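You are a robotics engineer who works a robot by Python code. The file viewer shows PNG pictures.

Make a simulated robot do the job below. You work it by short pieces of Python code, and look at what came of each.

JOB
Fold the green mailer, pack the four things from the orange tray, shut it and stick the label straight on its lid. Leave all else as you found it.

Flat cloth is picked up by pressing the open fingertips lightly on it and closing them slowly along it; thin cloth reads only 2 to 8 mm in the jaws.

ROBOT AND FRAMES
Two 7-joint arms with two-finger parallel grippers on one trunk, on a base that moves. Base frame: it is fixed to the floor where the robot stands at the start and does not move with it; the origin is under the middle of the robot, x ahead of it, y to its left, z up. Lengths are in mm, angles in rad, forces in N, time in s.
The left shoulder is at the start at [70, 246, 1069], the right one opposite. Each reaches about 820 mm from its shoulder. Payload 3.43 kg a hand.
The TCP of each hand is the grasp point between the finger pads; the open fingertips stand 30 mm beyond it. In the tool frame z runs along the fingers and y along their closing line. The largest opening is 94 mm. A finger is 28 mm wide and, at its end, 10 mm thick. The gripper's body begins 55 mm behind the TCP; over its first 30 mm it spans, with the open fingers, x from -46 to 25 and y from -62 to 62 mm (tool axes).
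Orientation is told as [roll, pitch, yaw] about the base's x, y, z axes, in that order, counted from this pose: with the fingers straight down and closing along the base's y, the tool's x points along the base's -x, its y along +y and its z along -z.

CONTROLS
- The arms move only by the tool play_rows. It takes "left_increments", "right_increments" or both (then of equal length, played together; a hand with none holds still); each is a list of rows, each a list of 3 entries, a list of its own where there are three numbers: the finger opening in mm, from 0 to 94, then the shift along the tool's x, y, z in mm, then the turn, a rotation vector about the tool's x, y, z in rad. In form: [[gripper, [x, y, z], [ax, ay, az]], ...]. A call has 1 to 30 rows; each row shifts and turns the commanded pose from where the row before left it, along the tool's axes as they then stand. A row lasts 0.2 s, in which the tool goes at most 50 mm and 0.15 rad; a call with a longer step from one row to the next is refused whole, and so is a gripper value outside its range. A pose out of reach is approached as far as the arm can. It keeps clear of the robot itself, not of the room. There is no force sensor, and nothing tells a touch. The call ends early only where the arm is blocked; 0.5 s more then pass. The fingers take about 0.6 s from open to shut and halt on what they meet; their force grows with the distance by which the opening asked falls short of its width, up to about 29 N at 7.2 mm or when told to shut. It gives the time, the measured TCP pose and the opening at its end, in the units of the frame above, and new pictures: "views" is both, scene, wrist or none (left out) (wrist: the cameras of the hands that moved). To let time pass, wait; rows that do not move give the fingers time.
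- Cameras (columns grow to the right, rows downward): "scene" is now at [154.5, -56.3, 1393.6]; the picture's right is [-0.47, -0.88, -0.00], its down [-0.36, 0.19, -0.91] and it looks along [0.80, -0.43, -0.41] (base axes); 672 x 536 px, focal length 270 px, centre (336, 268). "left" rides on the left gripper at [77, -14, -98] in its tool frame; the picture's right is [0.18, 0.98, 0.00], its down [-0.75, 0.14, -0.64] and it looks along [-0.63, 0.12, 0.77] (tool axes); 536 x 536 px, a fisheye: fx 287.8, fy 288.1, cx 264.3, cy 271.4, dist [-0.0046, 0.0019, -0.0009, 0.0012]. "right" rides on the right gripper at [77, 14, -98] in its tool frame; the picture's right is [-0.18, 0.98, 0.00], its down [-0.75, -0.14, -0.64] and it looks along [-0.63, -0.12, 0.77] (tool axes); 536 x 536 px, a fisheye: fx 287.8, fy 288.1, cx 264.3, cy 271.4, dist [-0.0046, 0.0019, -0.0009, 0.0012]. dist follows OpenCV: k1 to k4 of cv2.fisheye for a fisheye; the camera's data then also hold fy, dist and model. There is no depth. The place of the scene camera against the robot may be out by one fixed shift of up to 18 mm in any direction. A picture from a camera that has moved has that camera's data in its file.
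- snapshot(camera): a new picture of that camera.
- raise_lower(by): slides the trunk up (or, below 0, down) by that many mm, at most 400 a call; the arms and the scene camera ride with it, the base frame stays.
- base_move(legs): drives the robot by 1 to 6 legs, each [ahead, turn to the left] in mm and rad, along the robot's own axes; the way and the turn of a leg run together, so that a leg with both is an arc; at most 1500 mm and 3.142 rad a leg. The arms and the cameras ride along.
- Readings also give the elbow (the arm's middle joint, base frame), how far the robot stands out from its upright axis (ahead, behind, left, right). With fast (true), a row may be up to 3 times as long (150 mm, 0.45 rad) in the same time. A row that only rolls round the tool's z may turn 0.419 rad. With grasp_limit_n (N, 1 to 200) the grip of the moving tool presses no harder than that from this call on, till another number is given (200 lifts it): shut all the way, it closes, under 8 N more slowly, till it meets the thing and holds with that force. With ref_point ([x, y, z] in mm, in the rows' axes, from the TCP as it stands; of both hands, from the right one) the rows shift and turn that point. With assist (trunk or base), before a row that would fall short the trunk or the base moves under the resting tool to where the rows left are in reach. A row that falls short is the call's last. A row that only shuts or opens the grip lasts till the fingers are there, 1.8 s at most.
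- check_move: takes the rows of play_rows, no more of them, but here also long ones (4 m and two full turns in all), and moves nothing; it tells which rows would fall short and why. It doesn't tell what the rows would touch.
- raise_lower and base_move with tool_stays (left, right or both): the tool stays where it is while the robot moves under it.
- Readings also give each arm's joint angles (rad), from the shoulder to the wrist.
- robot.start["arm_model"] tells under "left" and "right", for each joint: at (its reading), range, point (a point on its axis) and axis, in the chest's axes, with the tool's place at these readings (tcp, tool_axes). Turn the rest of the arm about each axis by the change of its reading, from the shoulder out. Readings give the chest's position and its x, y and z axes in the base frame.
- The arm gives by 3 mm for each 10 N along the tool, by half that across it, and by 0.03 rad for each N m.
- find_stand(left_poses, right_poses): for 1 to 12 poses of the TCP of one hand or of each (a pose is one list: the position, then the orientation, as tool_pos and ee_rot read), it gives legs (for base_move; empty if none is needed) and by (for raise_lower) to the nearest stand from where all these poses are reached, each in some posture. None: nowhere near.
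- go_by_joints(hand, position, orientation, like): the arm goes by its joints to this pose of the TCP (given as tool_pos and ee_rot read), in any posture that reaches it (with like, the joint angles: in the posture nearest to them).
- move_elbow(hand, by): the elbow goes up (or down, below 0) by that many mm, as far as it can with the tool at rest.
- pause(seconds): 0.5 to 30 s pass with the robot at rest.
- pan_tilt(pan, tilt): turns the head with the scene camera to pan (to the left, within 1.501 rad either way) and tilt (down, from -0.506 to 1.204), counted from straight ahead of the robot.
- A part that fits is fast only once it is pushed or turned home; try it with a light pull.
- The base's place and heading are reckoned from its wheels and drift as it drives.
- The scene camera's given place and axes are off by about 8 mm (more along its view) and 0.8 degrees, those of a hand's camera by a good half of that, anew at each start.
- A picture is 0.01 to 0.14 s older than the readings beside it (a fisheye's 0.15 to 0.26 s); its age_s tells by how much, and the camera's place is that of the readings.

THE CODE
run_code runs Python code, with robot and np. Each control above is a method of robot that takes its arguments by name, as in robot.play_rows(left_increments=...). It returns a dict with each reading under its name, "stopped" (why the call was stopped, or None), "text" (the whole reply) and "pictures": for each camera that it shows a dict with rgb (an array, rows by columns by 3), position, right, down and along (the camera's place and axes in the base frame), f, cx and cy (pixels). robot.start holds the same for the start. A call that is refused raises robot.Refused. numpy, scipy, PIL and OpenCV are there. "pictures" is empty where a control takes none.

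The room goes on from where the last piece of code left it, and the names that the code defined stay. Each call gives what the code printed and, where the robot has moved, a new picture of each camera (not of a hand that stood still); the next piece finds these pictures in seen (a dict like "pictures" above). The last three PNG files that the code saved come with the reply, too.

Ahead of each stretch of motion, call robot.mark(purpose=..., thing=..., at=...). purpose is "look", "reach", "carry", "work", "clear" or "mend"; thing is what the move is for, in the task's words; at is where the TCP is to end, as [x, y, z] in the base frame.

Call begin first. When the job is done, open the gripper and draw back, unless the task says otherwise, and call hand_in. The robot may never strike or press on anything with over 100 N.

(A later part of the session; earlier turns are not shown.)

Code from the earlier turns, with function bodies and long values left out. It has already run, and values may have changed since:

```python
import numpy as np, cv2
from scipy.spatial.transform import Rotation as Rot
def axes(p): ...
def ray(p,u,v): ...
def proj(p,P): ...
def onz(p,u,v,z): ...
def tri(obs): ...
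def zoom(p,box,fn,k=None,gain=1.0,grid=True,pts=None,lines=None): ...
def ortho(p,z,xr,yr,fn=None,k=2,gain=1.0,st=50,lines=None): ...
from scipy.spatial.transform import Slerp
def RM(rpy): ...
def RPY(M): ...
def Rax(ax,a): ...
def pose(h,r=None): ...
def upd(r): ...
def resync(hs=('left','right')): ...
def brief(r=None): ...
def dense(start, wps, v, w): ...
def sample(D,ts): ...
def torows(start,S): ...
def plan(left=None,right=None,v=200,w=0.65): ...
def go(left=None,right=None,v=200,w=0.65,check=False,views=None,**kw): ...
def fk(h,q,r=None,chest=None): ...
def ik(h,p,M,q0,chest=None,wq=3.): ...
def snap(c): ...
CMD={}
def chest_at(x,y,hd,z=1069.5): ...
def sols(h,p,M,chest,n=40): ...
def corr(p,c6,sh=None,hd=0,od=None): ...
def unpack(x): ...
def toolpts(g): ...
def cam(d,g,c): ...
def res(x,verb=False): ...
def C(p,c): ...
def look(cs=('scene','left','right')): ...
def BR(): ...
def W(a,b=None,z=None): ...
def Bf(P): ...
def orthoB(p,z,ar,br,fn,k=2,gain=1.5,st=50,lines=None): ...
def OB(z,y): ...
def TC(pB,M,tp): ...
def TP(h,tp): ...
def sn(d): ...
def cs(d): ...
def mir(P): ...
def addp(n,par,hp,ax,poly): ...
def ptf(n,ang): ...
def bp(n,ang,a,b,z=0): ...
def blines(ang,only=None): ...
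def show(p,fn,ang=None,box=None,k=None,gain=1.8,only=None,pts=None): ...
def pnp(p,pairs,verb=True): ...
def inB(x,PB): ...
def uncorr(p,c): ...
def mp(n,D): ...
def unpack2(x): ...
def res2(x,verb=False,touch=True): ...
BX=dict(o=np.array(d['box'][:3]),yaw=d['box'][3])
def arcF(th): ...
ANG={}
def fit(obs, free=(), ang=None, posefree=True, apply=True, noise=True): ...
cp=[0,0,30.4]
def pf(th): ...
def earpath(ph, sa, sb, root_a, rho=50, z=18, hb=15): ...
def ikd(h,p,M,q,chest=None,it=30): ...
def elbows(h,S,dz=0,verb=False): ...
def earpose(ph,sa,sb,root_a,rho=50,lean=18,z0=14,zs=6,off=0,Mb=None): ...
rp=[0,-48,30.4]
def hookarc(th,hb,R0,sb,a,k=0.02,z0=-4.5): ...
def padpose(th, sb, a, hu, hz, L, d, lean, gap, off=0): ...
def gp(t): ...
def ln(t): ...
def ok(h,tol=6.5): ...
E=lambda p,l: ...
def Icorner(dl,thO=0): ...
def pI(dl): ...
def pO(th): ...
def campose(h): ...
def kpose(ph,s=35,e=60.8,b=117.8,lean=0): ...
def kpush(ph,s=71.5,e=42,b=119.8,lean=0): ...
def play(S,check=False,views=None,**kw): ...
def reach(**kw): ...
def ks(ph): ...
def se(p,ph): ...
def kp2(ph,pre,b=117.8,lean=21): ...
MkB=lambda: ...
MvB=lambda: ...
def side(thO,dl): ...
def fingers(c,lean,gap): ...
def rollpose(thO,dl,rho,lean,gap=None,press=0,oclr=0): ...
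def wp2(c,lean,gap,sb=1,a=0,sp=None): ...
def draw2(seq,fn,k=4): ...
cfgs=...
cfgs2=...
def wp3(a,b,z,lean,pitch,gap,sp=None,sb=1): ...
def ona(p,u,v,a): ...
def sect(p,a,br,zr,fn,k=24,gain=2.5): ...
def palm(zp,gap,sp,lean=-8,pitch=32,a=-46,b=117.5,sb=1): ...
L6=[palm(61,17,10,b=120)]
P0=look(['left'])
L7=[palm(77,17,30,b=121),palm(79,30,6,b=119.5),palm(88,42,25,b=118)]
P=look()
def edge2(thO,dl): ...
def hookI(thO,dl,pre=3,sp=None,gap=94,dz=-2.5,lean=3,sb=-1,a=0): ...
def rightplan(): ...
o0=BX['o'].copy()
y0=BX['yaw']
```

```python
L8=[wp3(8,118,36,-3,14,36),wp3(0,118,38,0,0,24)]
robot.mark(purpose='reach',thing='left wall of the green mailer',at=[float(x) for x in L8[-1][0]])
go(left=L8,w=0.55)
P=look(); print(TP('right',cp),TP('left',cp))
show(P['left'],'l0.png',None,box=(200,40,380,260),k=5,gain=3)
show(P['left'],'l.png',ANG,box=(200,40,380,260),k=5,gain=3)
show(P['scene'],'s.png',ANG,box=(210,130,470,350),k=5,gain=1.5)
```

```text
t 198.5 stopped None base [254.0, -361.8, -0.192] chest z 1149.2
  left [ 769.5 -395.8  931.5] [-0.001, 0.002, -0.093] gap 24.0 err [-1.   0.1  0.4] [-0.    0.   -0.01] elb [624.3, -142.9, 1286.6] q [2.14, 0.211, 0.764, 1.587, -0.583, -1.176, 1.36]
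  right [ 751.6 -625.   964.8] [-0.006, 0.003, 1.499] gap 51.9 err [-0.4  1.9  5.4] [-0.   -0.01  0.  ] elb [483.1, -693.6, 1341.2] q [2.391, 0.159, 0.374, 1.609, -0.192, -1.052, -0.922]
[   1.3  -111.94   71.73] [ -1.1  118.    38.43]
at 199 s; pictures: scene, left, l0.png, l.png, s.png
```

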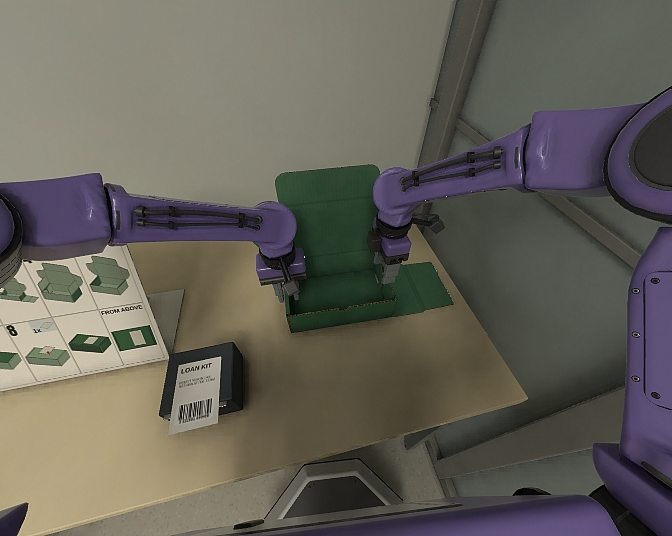

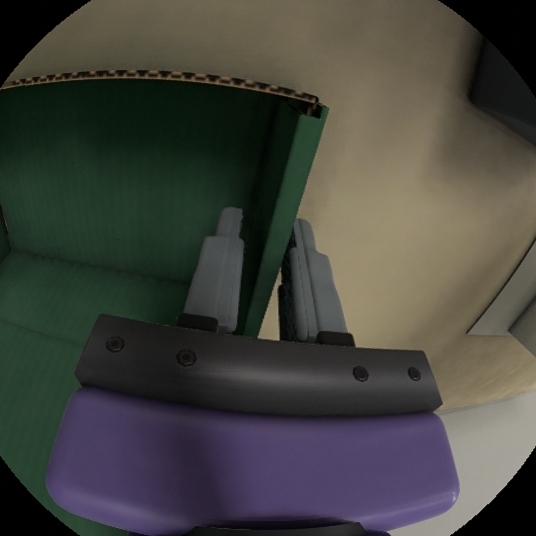

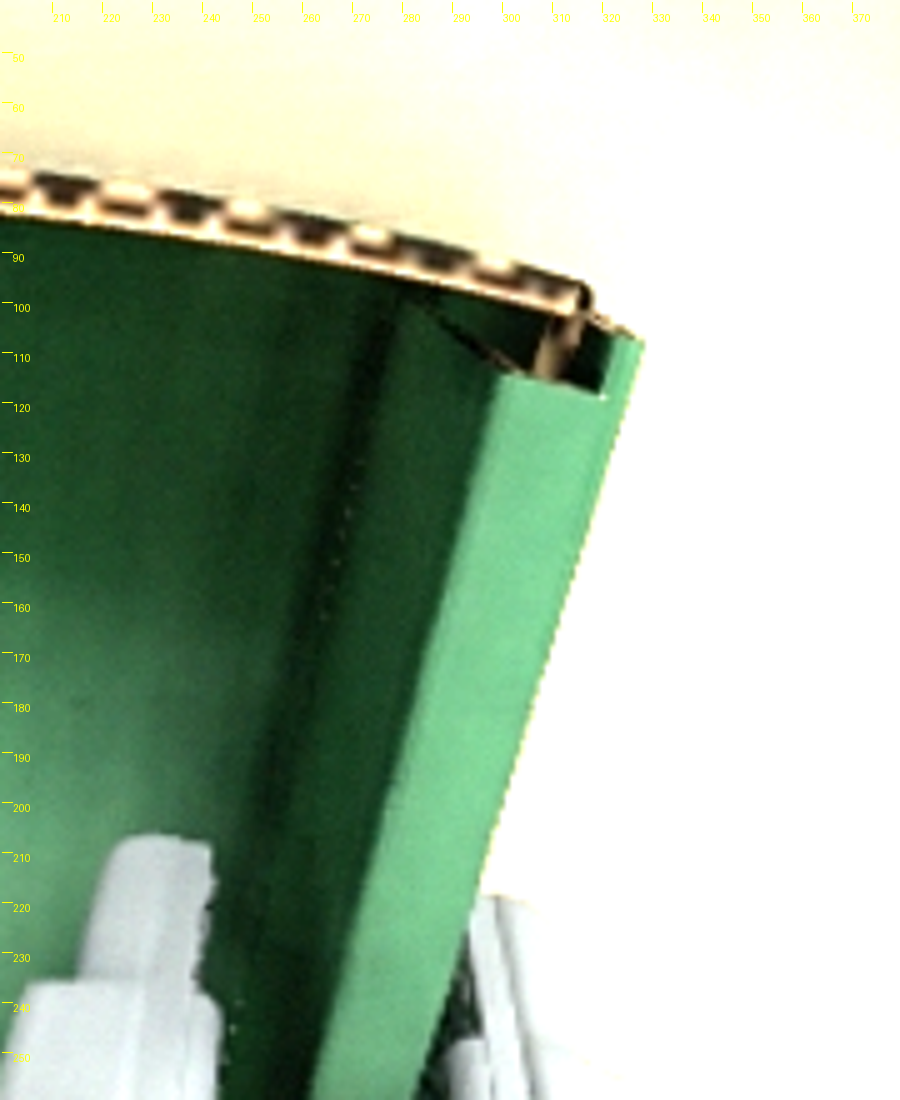

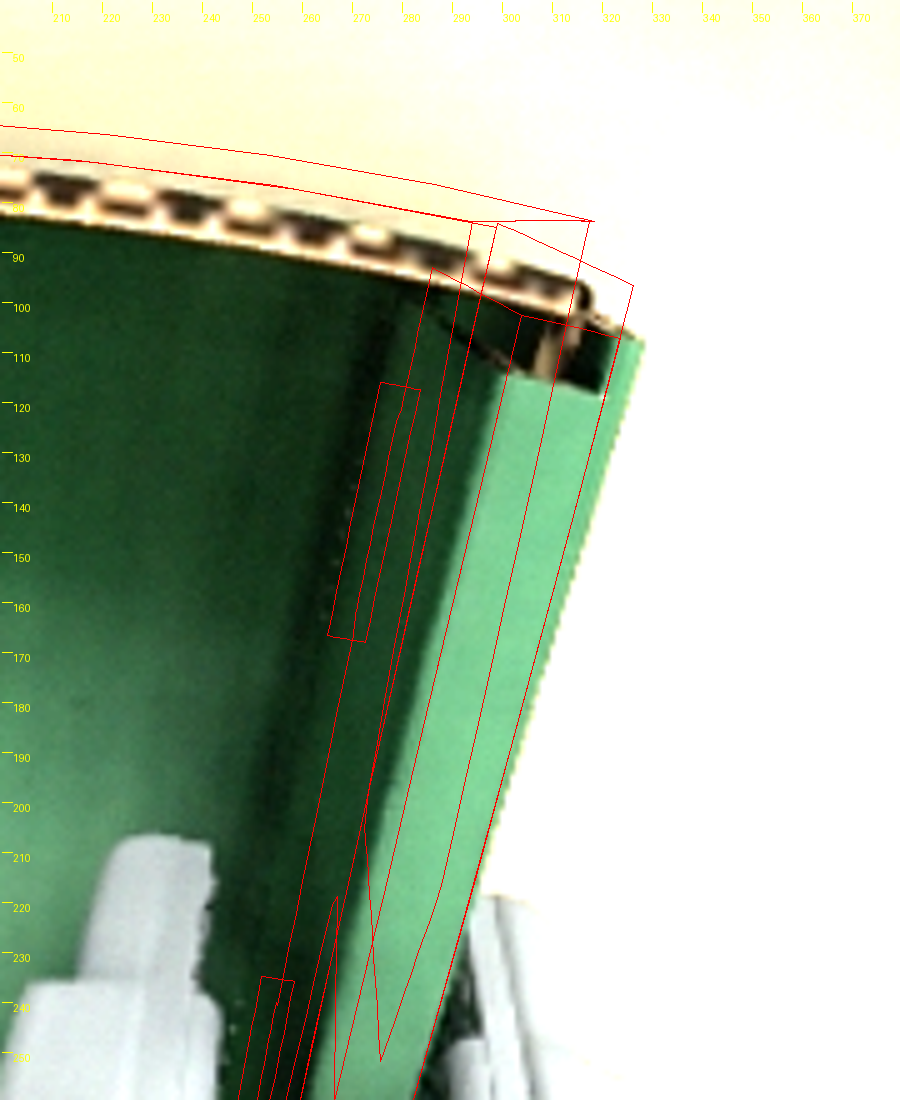

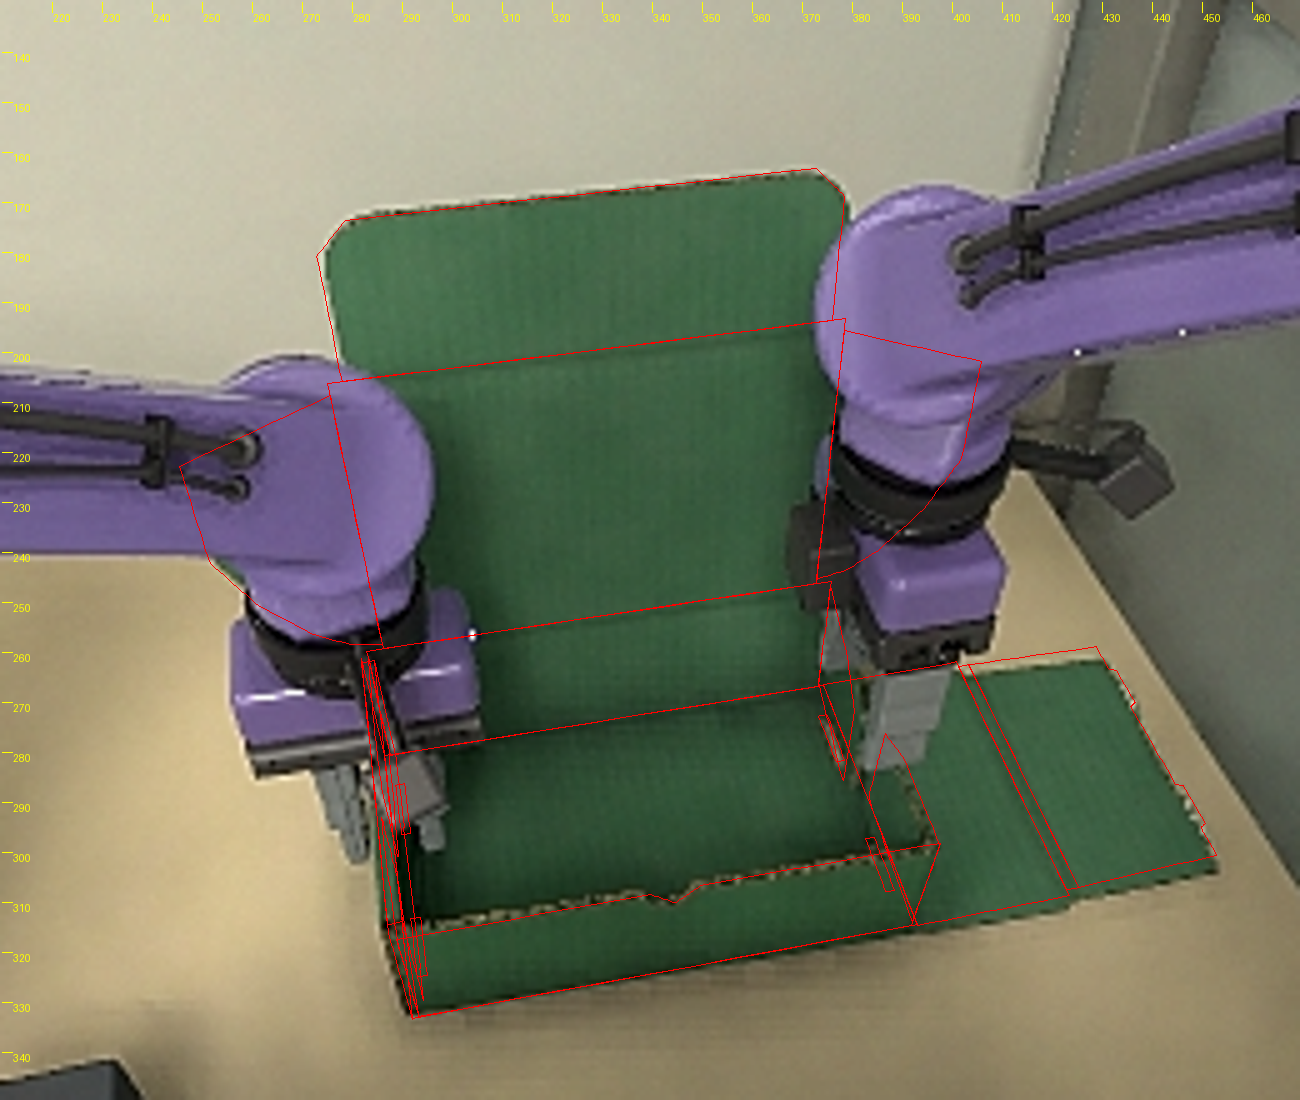

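```python
P=look()
fit([(P['left'],[('F',-154.4,119,316,97.5,-1.3),('OL',-78.5,199.7,324,107,-1.3)]),
     (P['scene'],[('T',309,-111,377.5,195),('T',309,111,276,207),('OR',78.5,-199.7,403,264),('IR',-72,-280.8,452.5,303),('IR',72,-280.8,429.5,261.5),('B',-78,122,291.5,332.5,-2.6)])],free=['K','F'])
print(TP('left',cp),TP('right',cp))
Mv=MvB(); Mk=MkB()
cur=Bf(CMD['left'][0]+CMD['left'][1]@cp); print(cur)
Lg=[(TC([cur[0],118.2,cur[2]],Mv,cp),Mv,12,10),(None,None,0)]
robot.mark(purpose='reach',thing='left wall of the green mailer',at=[float(x) for x in Lg[0][0]])
go(left=Lg)
cr=Bf(CMD['right'][0]+CMD['right'][1]@cp)
Rw=[(TC([cr[0],cr[1]-3,76],Mk,cp),Mk,54,25),(TC([0,-128,90],Mk,cp),Mk,45,70),(TC([0,-158,86],Mk,cp),Mk,24,100),(TC([0,-160,62],Mk,cp),Mk,22,100)]
elbows('right',plan(right=Rw)['right'])
robot.mark(purpose='reach',thing='right ears of the green mailer',at=[float(x) for x in Rw[-1][0]])
go(right=Rw)
P=look(); print(TP('right',cp),TP('left',cp))
A=dict(ANG,FR=76,KR=82)
show(P['right'],'r.png',A,box=(60,60,480,380),k=3,gain=1.7,only=['B','K','KR','FR','OR','F'])
show(P['left'],'l0.png',None,box=(200,40,380,260),k=4,gain=3)
show(P['scene'],'s.png',A,box=(210,130,470,350),k=5,gain=1.5)
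```

```text
rms 0.9 shift B [ 0.43 -0.71  0.  ] yaw deg -1.24 {'K': 87.1, 'F': 89.0} cam [ 0.25 -1.24 -0.93 -0.25  1.24 -1.6 ]
[ -4.1  118.65  38.43] [   3.28 -111.19   71.73]
[ -3.   118.67  38.  ]
t 199.1 stopped None base [254.0, -361.8, -0.192] chest z 1149.2
  left [ 771.1 -395.7  931.9] [-0.001, 0.0, -0.109] gap 13.2 err [0.6 0.7 0.8] [-0.  0. -0.] elb [627.3, -141.4, 1283.4] q [2.138, 0.211, 0.766, 1.587, -0.586, -1.178, 1.344]
  right [ 751.6 -625.   964.8] [-0.006, 0.003, 1.499] gap 51.9 err [-0.4  1.9  5.4] [-0.   -0.01  0.  ] elb [481.8, -695.0, 1340.2] q [2.391, 0.161, 0.372, 1.609, -0.194, -1.051, -0.922]
right dz 0 elbow min y [ 471.86 -717.64 1337.92] max j1 2.44 end [ 471.86 -717.64 1337.92    2.39    0.25    0.31    1.63   -0.23   -1.03   -0.97] emax 0.1
t 201.1 stopped None base [254.0, -361.8, -0.192] chest z 1149.8
  left [ 771.6 -397.8  931.8] [-0.003, 0.0, -0.109] gap 13.2 err [ 1.1 -1.4  0.7] [-0.  0. -0.] elb [630.5, -142.6, 1285.6] q [2.14, 0.213, 0.768, 1.59, -0.588, -1.175, 1.346]
  right [ 744.9 -673.2  954. ] [0.002, -0.002, 1.467] gap 22.8 err [ 1.7  0.1 -1.1] [0.   0.   0.01] elb [470.7, -715.5, 1335.2] q [2.393, 0.243, 0.305, 1.632, -0.225, -1.031, -0.976]
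[   1.62 -159.69   60.93] [ -1.74 116.83  38.73]
at 201 s; pictures: scene, right, left, r.png, l0.png, s.png
```

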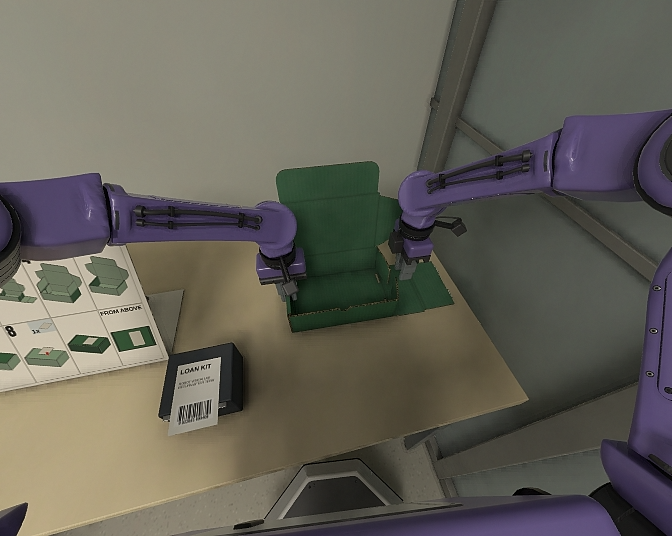

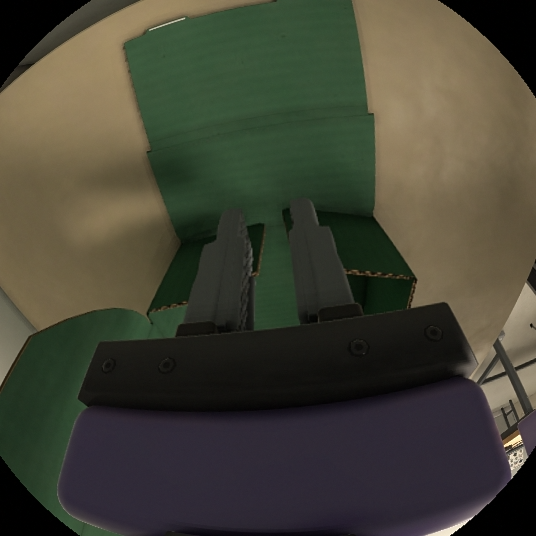

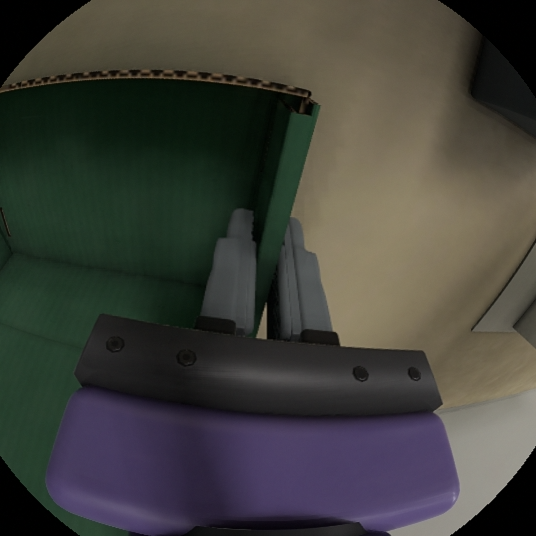

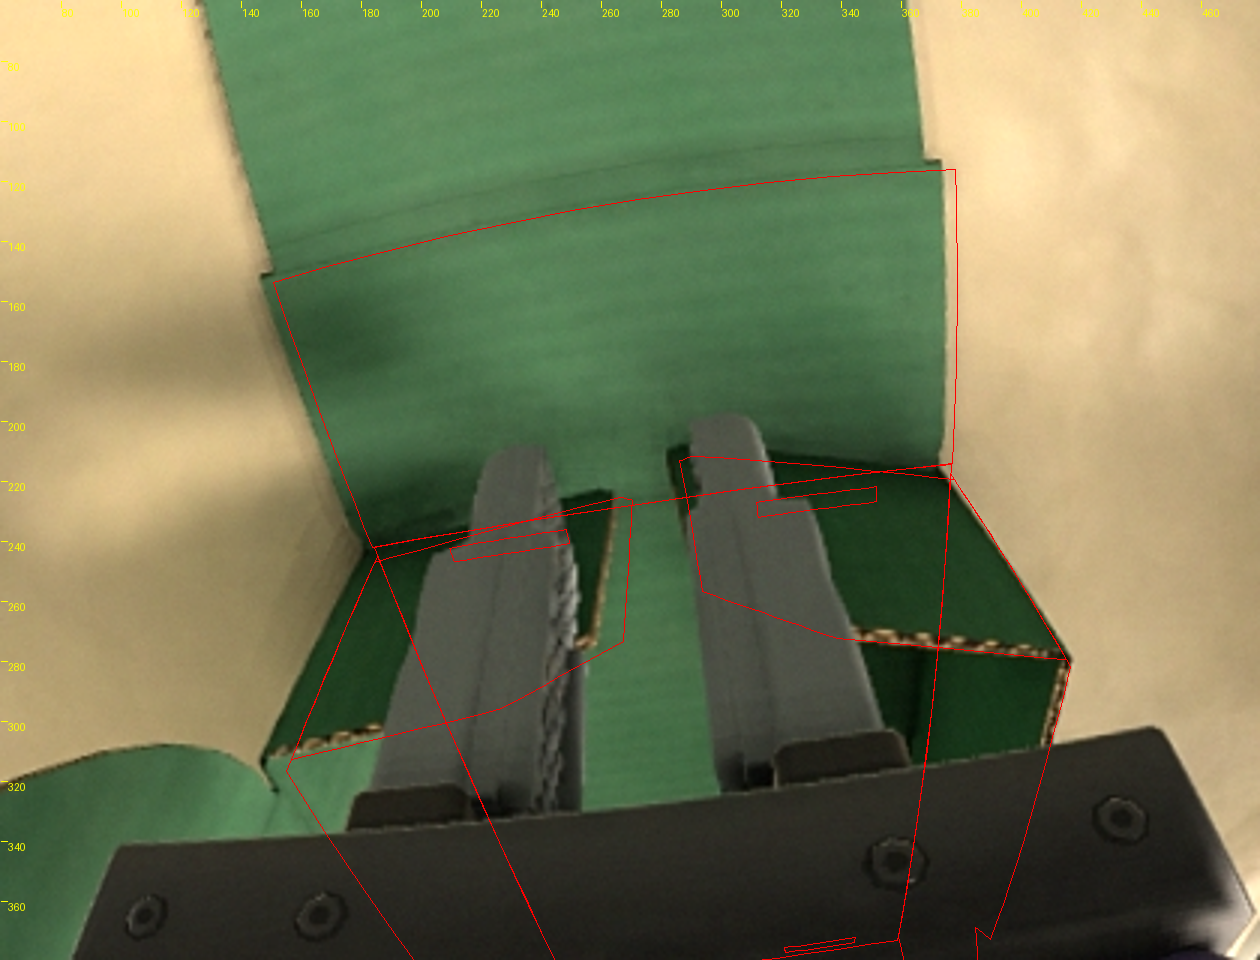

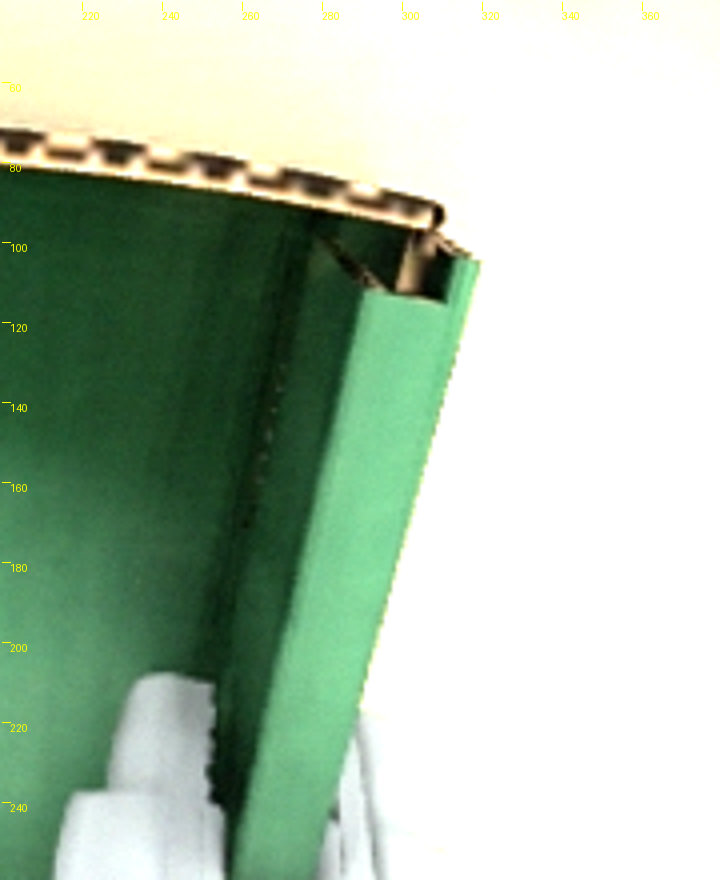

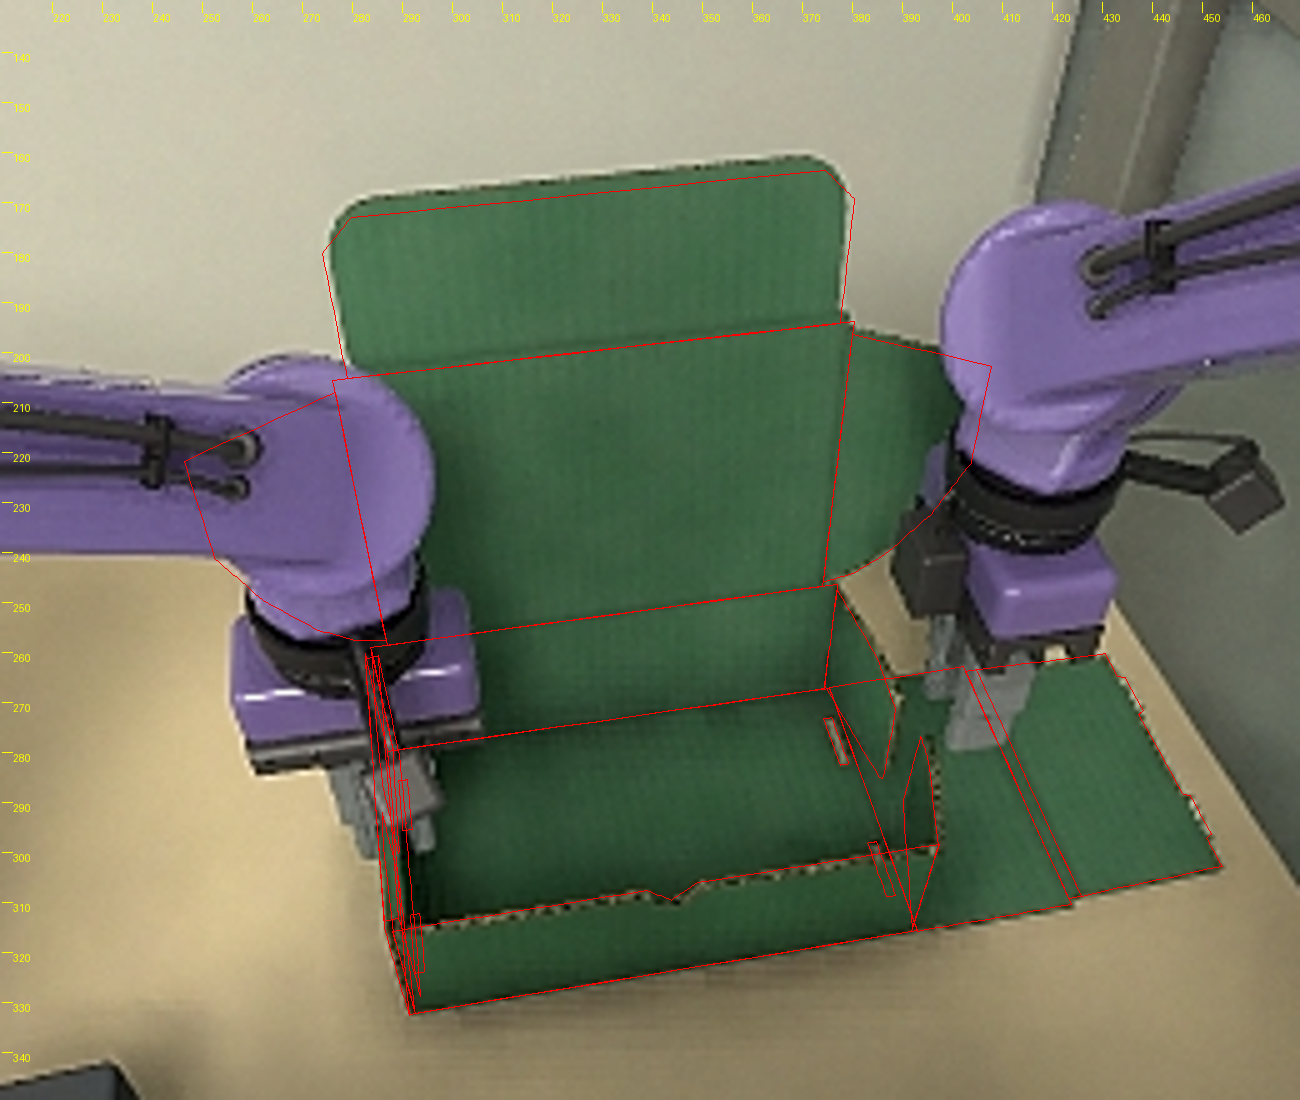

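```python
ANG.update(FR=76,KR=82,K=84)
fit([(P['right'],[('FR',-81,-190,282,210.5,-1.3),('KR',136.7,-192.3,257.5,274,-1.3),('KR',81,-190,264,224,-1.3),('F',-154.4,-119,414.5,279),('K',156,-119,148,313),('OR',78.5,-199.7,146.5,151),('OR',-78.5,-199.7,373,113),('IR',72,-280.8,123.5,46)]),
     (P['left'],[('F',-154.4,119,308,92.5,-1.3),('OL',-78.5,199.7,315.5,104,-1.3)]),
     (P['scene'],[('T',309,-111,379,191.5),('OR',78.5,-199.7,402.5,263),('IR',-72,-280.8,453.5,302),('IR',72,-280.8,430,260.5),('B',-78,122,291.5,332.5,-2.6)])],free=['K','F','FR','KR'])
Mk=MkB()
def sp_(a,bl,gap,v,z=22): return (TC([a,bl-13.5,z],Mk,cp),Mk,gap,v)
Rin=[sp_(1,-142,20,110,30),sp_(1,-130,20,100),sp_(1,-101,22,100),sp_(1,-82,37,80),sp_(1,-70,57,60),sp_(1,-61,77,50),sp_(-1,-56,94,40),sp_(-7.5,-55,94,25)]
Rin2=[sp_(9,-55,94,40)]
Rout=[sp_(2,-61,77,60),sp_(1,-70,57,70),sp_(1,-82,37,90),sp_(1,-101,24,120),sp_(1,-138,24,140,26)]
elbows('right',plan(right=Rin+Rin2+Rout)['right'])
robot.mark(purpose='work',thing='right ears of the green mailer',at=[float(x) for x in Rin2[-1][0]])
go(right=Rin); print(TP('right',cp))
if ok('right'): go(right=Rin2); print(TP('right',cp))
if ok('right'):
    robot.mark(purpose='clear',thing='right ears of the green mailer',at=[float(x) for x in Rout[-1][0]])
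    go(right=Rout)
P=look(); print(TP('right',cp),TP('left',cp))
A=dict(ANG,FR=87,KR=87)
show(P['right'],'r.png',A,box=(60,60,480,380),k=3,gain=1.7,only=['B','K','KR','FR','OR','F'])
show(P['scene'],'s.png',A,box=(340,220,470,330),k=8,gain=1.5)
```

```text
rms 0.94 shift B [ 2.23 -2.16  0.  ] yaw deg 0.17 {'K': 84.8, 'F': 88.2, 'FR': 77.8, 'KR': 83.0} cam [ 0.28  0.66 -1.71  0.11 -1.8  -1.1  -0.4   1.14 -0.78]
right dz 0 elbow min y [ 473.27 -718.25 1339.62] max j1 2.4 end [ 491.5  -713.7  1321.27    2.31    0.21    0.3     1.61   -0.26   -0.94   -0.98] emax 0.2
t 203.6 stopped None base [254.0, -361.9, -0.192] chest z 1149.8
  left [ 771.4 -397.5  931.8] [-0.001, -0.001, -0.109] gap 13.2 err [ 0.9 -1.1  0.7] [-0. -0. -0.] elb [626.7, -144.6, 1288.3] q [2.142, 0.211, 0.768, 1.59, -0.588, -1.175, 1.347]
  right [ 748.3 -584.2  914.2] [0.001, 0.005, 1.466] gap 93.3 err [ 0.4 -0.3 -0.9] [-0.01  0.    0.  ] elb [504.5, -665.0, 1323.3] q [2.304, 0.045, 0.387, 1.616, -0.213, -0.92, -0.848]
[ -7.08 -68.88  21.13]
t 204.9 stopped None base [254.0, -361.9, -0.192] chest z 1149.8
  left [ 771.6 -397.7  931.8] [-0.003, -0.001, -0.107] gap 13.2 err [ 1.1 -1.3  0.7] [-0. -0.  0.] elb [626.7, -144.6, 1288.3] q [2.142, 0.211, 0.768, 1.59, -0.59, -1.175, 1.347]
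  right [ 764.1 -585.5  914.5] [0.003, 0.005, 1.468] gap 93.3 err [-0.2  0.2 -0.6] [-0.01  0.    0.  ] elb [511.6, -663.4, 1312.1] q [2.257, 0.04, 0.393, 1.529, -0.194, -0.969, -0.857]
[  8.71 -68.5   21.43]
t 206.6 stopped None base [254.0, -361.9, -0.192] chest z 1149.8
  left [ 771.4 -397.7  931.8] [-0.003, -0.001, -0.107] gap 13.2 err [ 0.9 -1.3  0.7] [-0. -0.  0.] elb [630.4, -139.8, 1286.0] q [2.142, 0.213, 0.768, 1.59, -0.588, -1.175, 1.347]
  right [ 746.6 -669.4  918.3] [-0.001, 0.003, 1.468] gap 24.4 err [-0.9 -2.  -0.8] [-0. -0.  0.] elb [486.7, -714.4, 1320.0] q [2.314, 0.211, 0.297, 1.616, -0.26, -0.942, -0.988]
[   0.31 -153.72   25.23] [ -3.8  119.08  38.73]
at 207 s; pictures: scene, right, r.png, s.png
```

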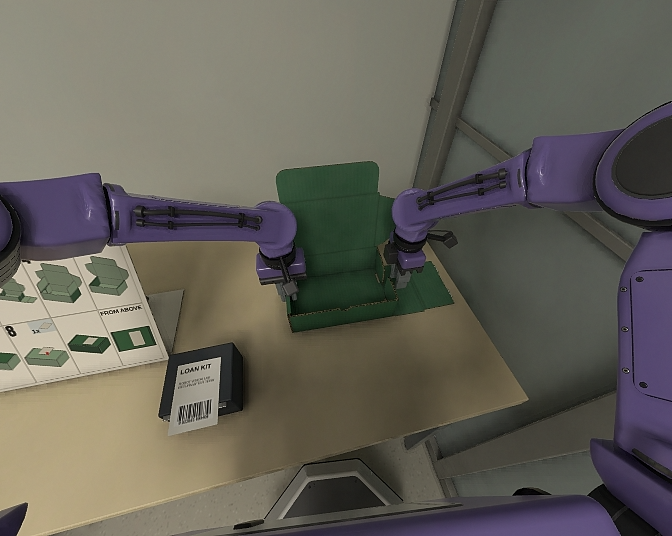

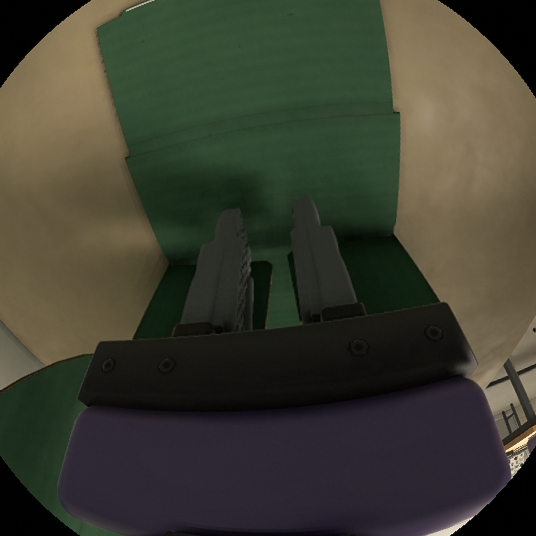

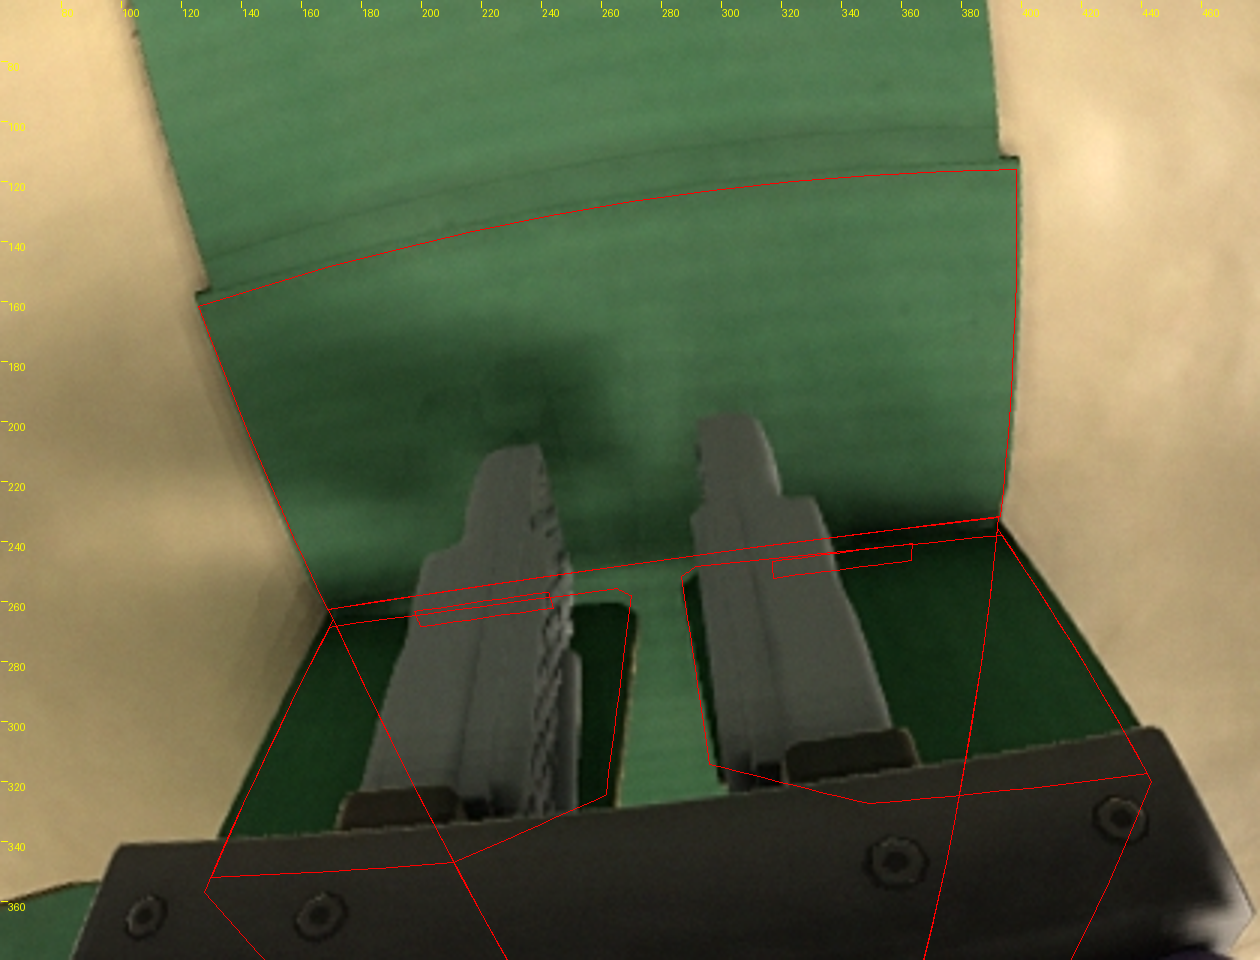

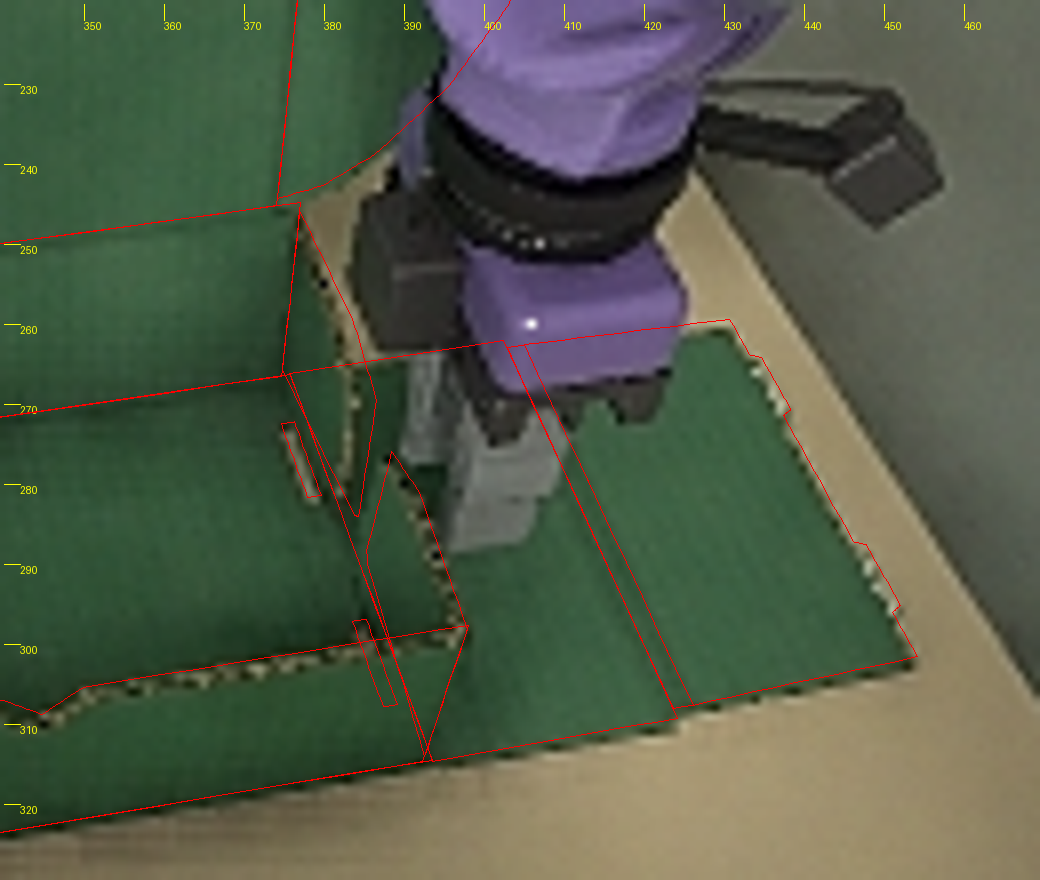

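```python
ANG.update(FR=89,KR=90.5)
sh=np.array([2.,170,0]); oldo=BX['o'].copy(); BX['o']=oldo+sh
Lw=[(CMD['left'][0]+sh,None,0,110)]
pr,Mr0=CMD['right'][:2]; wE=hookI(0,0,pre=-8,dz=16); Ms=Slerp([0,1],Rot.from_matrix([Mr0,wE[1]]))
Rw=[(pr+(wE[0]-pr)*.4+[0,0,12],Ms(.45).as_matrix(),45),(pr+(wE[0]-pr)*.85+[0,0,10],Ms(.92).as_matrix(),90),wE]
S=plan(left=Lw,right=Rw,w=0.7); elbows('right',S['right']); elbows('left',S['left']); print(len(S['left']))
if reach(left=Lw,right=Rw,w=0.7):
    robot.mark(purpose='carry',thing='green mailer',at=[float(x) for x in Lw[-1][0]])
    go(left=Lw,right=Rw,w=0.7)
P=look(); print(TP('right',rp),TP('left',cp))
show(P['right'],'r.png',ANG,k=2,gain=1.5,pts=[W(TP('right',[13.5,-48,30.4])),W(TP('right',[-13.5,-48,30.4]))])
show(P['scene'],'s.png',ANG,box=(140,130,440,400),k=4,gain=1.5)
```

```text
right dz 0 elbow min y [ 491.54 -712.67 1321.55] max j1 2.4 end [ 499.82 -600.83 1335.33    2.38   -0.19    0.15    1.66    0.34   -0.81    0.27] emax 0.2
left dz 0 elbow min y [ 626.74 -142.42 1287.07] max j1 2.33 end [ 587.45   -6.74 1294.89    2.33    0.67    0.54    1.9    -0.78   -1.15    1.17] emax 0.1
13
check 13 rows: every row is in reach
t 209.9 stopped None base [254.0, -361.9, -0.192] chest z 1150.1
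  left [ 772.2 -226.7  931.4] [-0.003, -0.001, -0.109] gap 13.1 err [-0.3 -0.3  0.3] [-0. -0. -0.] elb [585.7, -5.4, 1293.2] q [2.328, 0.674, 0.548, 1.895, -0.778, -1.159, 1.171]
  right [ 739.9 -585.8  907.1] [0.049, 0.003, -0.104] gap 91.4 err [ 0.8  0.4 -1.8] [-0.  0.  0.] elb [502.9, -600.2, 1336.9] q [2.374, -0.194, 0.152, 1.655, 0.337, -0.815, 0.274]
[   0.77 -286.92   11.72] [ -5.1  119.95  38.33]
at 210 s; pictures: scene, right, left, r.png, s.png
```

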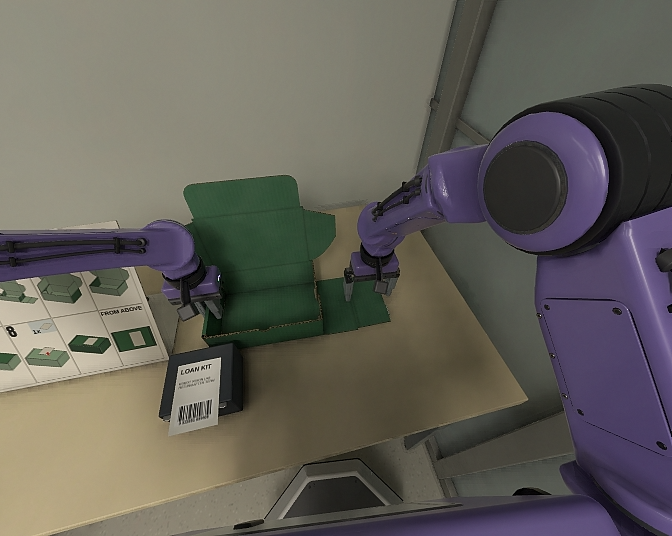

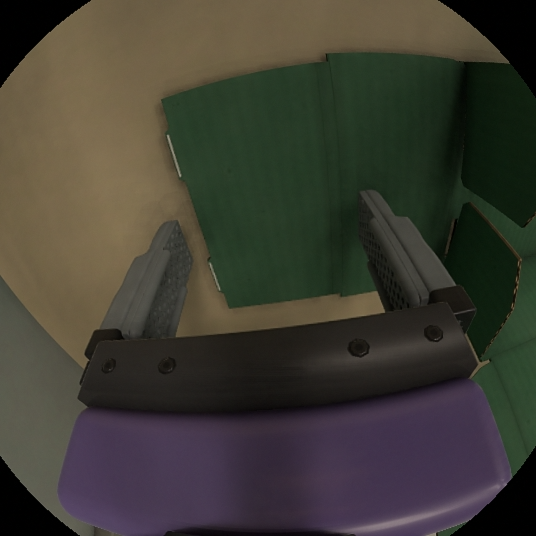

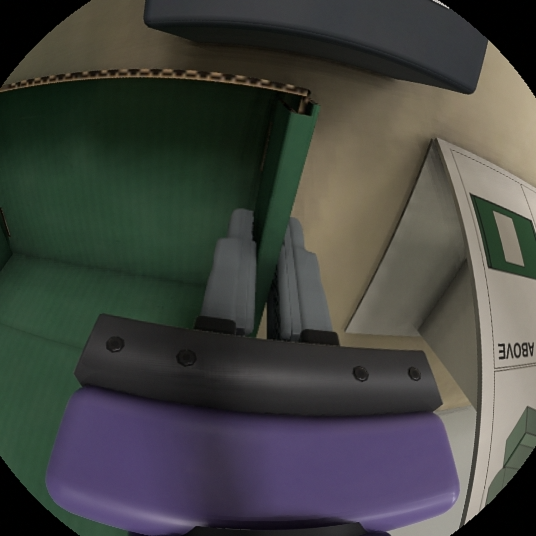

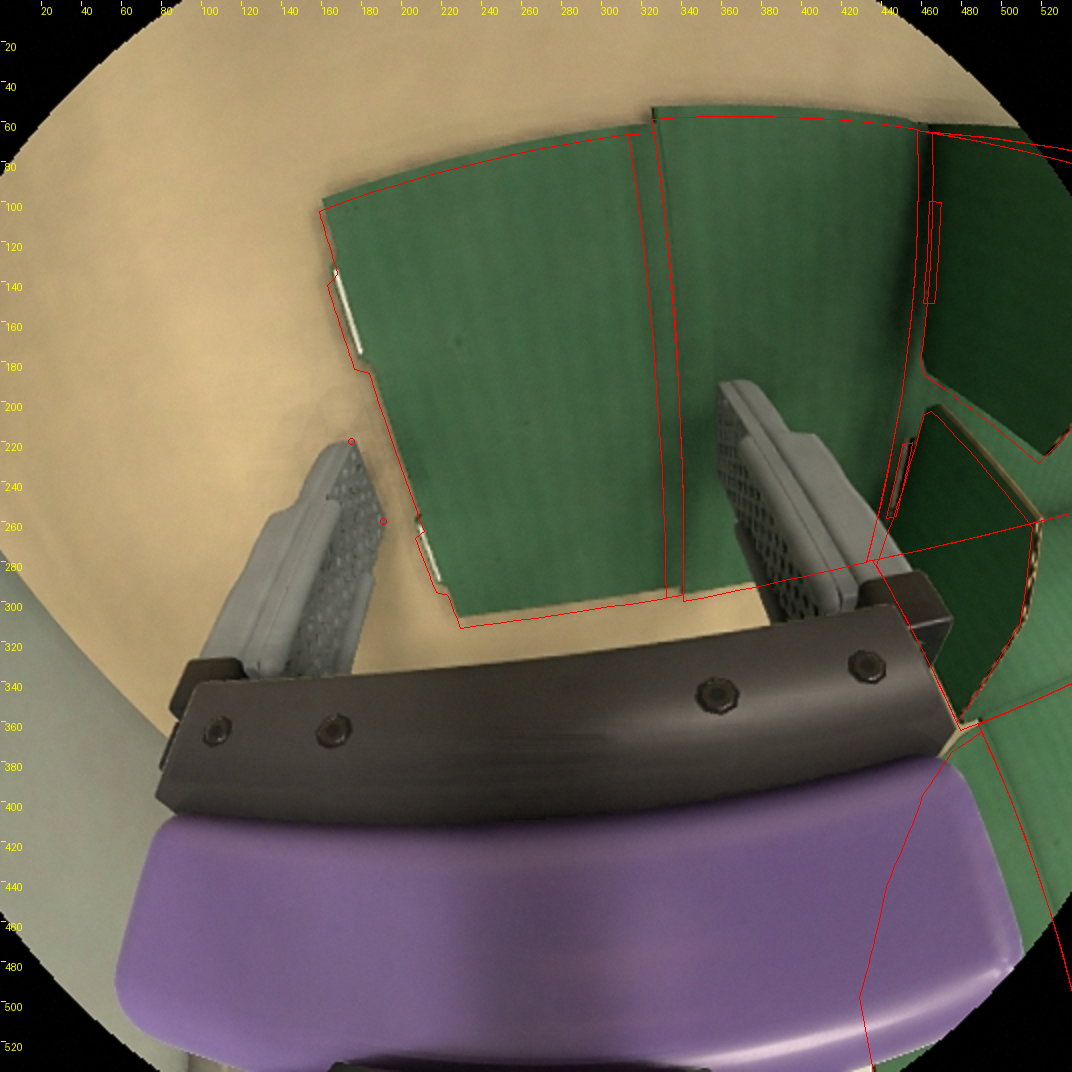

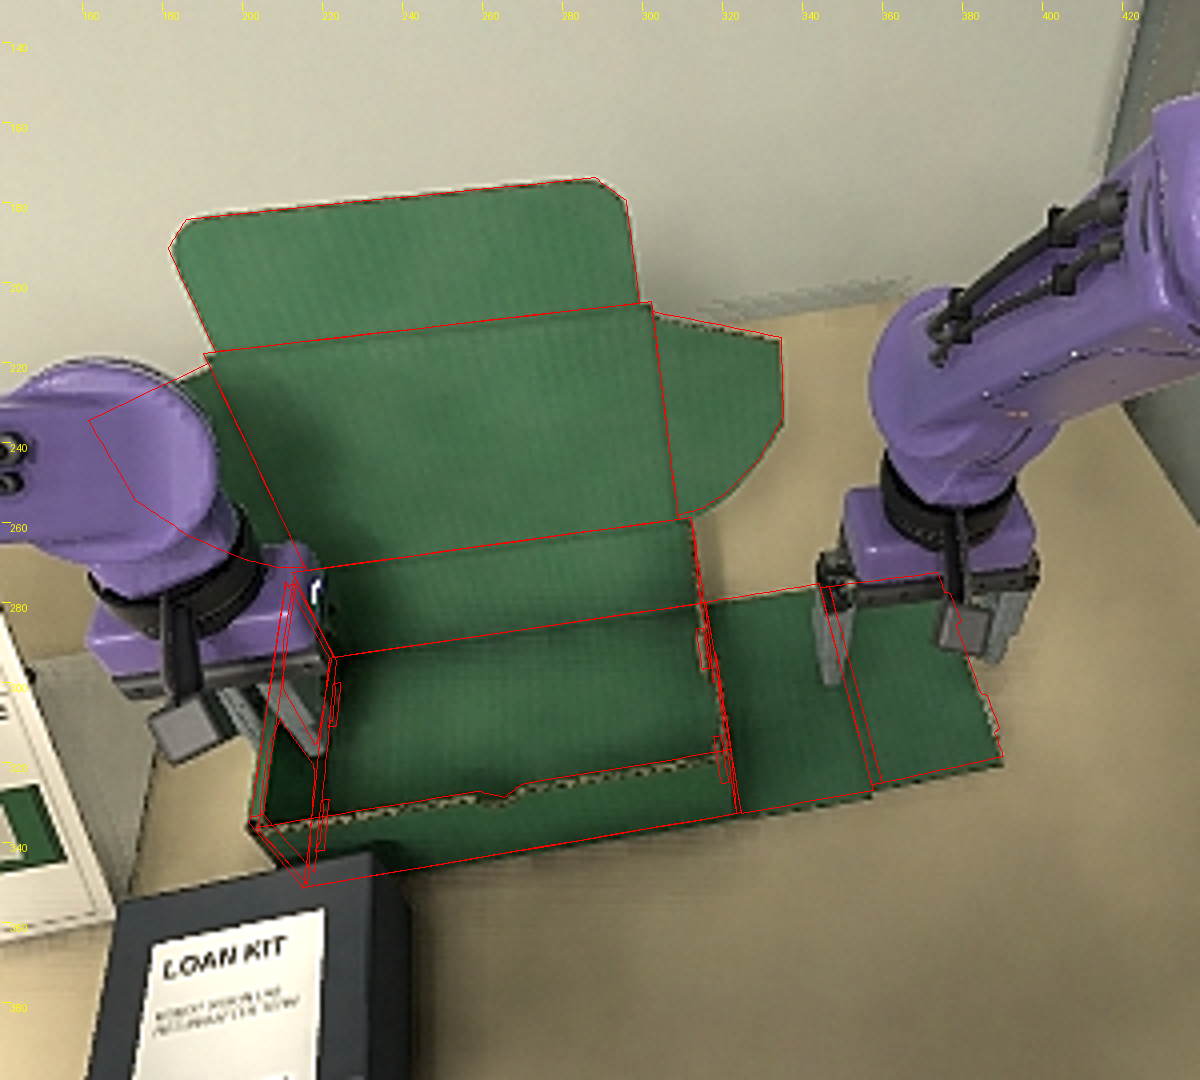

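```python
fit([(P['right'],[('IR',-72,-280.8,160.5,99),('IR',72,-280.8,228,307.5),('OR',-78.5,-199.7,325.5,53),('KR',136.7,-192.3,520,259,-1.3),('FR',-136.7,-192.3,522,226,-1.3)]),
     (P['left'],[('F',-154.4,119,307.5,92.5,-1.3),('OL',-78.5,199.7,315,104,-1.3)])],free=['FR','KR'])
print(TP('right',rp),edge2(0,0))
Rw=[hookI(0,0,pre=-6,dz=-2.2,sp=45),hookI(0,0,pre=-1.5,dz=-2.2,sp=25),hookI(0,0,pre=4,dz=-2.0,sp=22)]
for (t,d),v in zip([(1,3),(3,8),(6,15),(10,24),(15,33),(20,42),(25,50)],[25,35,50,60,70,70,70]): Rw.append(hookI(t,d,pre=4.5,dz=-2.3,sp=v))
print([np.round(Bf(w_[0]+w_[1]@rp),1) for w_ in Rw]); elbows('right',plan(right=Rw)['right'])
robot.mark(purpose='work',thing='right side wall of the green mailer',at=[float(x) for x in Rw[-1][0]])
go(right=Rw)
P=look(); print(TP('right',rp),TP('left',cp))
A=dict(ANG,OR=25,SR=25,IR=25)
show(P['right'],'r.png',A,k=2,gain=1.5,pts=[W(TP('right',[13.5,-48,30.4])),W(TP('right',[-13.5,-48,30.4]))])
show(P['scene'],'s.png',A,box=(180,180,420,380),k=5,gain=1.5)
```

```text
rms 0.9 shift B [-1.87 -0.35  0.  ] yaw deg -0.48 {'FR': 92.2, 'KR': 94.3} cam [ 0.92  0.42 -1.27 -0.93 -0.42 -0.94]
[   5.02 -286.54   11.72] (array([279.3,  -2.6]), 0)
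[array([   0. , -285.3,   -4.8]), array([  -0. , -280.8,   -4.8]), array([   0. , -275.3,   -4.6]), array([  -0. , -274.7,    1.9]), array([   0. , -273.6,   14.1]), array([   0. , -270. ,   31.4]), array([   0. , -261.9,   52.7]), array([  -0. , -249.1,   74.1]), array([   0. , -232.7,   92.1]), array([  -0. , -214.8,  105.4])]
right dz 0 elbow min y [ 499.73 -601.42 1335.16] max j1 2.58 end [ 460.57 -565.48 1368.62    2.58   -0.28    0.28    1.6     0.45   -1.07    0.5 ] emax 0.2
t 213.9 stopped None base [254.0, -361.9, -0.192] chest z 1150.4
  left [ 773.3 -224.9  932.6] [0.0, -0.004, -0.108] gap 13.1 err [0.8 1.5 1.5] [-0. -0.  0.] elb [587.7, -4.1, 1291.0] q [2.334, 0.675, 0.545, 1.897, -0.778, -1.161, 1.173]
  right [ 744.9 -514.2 1000.2] [0.046, 0.001, -0.114] gap 92.0 err [ 1.4 -0.1 -0.8] [-0.01  0.    0.  ] elb [464.1, -589.0, 1368.1] q [2.55, -0.195, 0.346, 1.599, 0.298, -1.068, 0.595]
[   1.42 -214.93  104.96] [ -3.25 122.27  39.53]
at 214 s; pictures: scene, right, r.png, s.png
```

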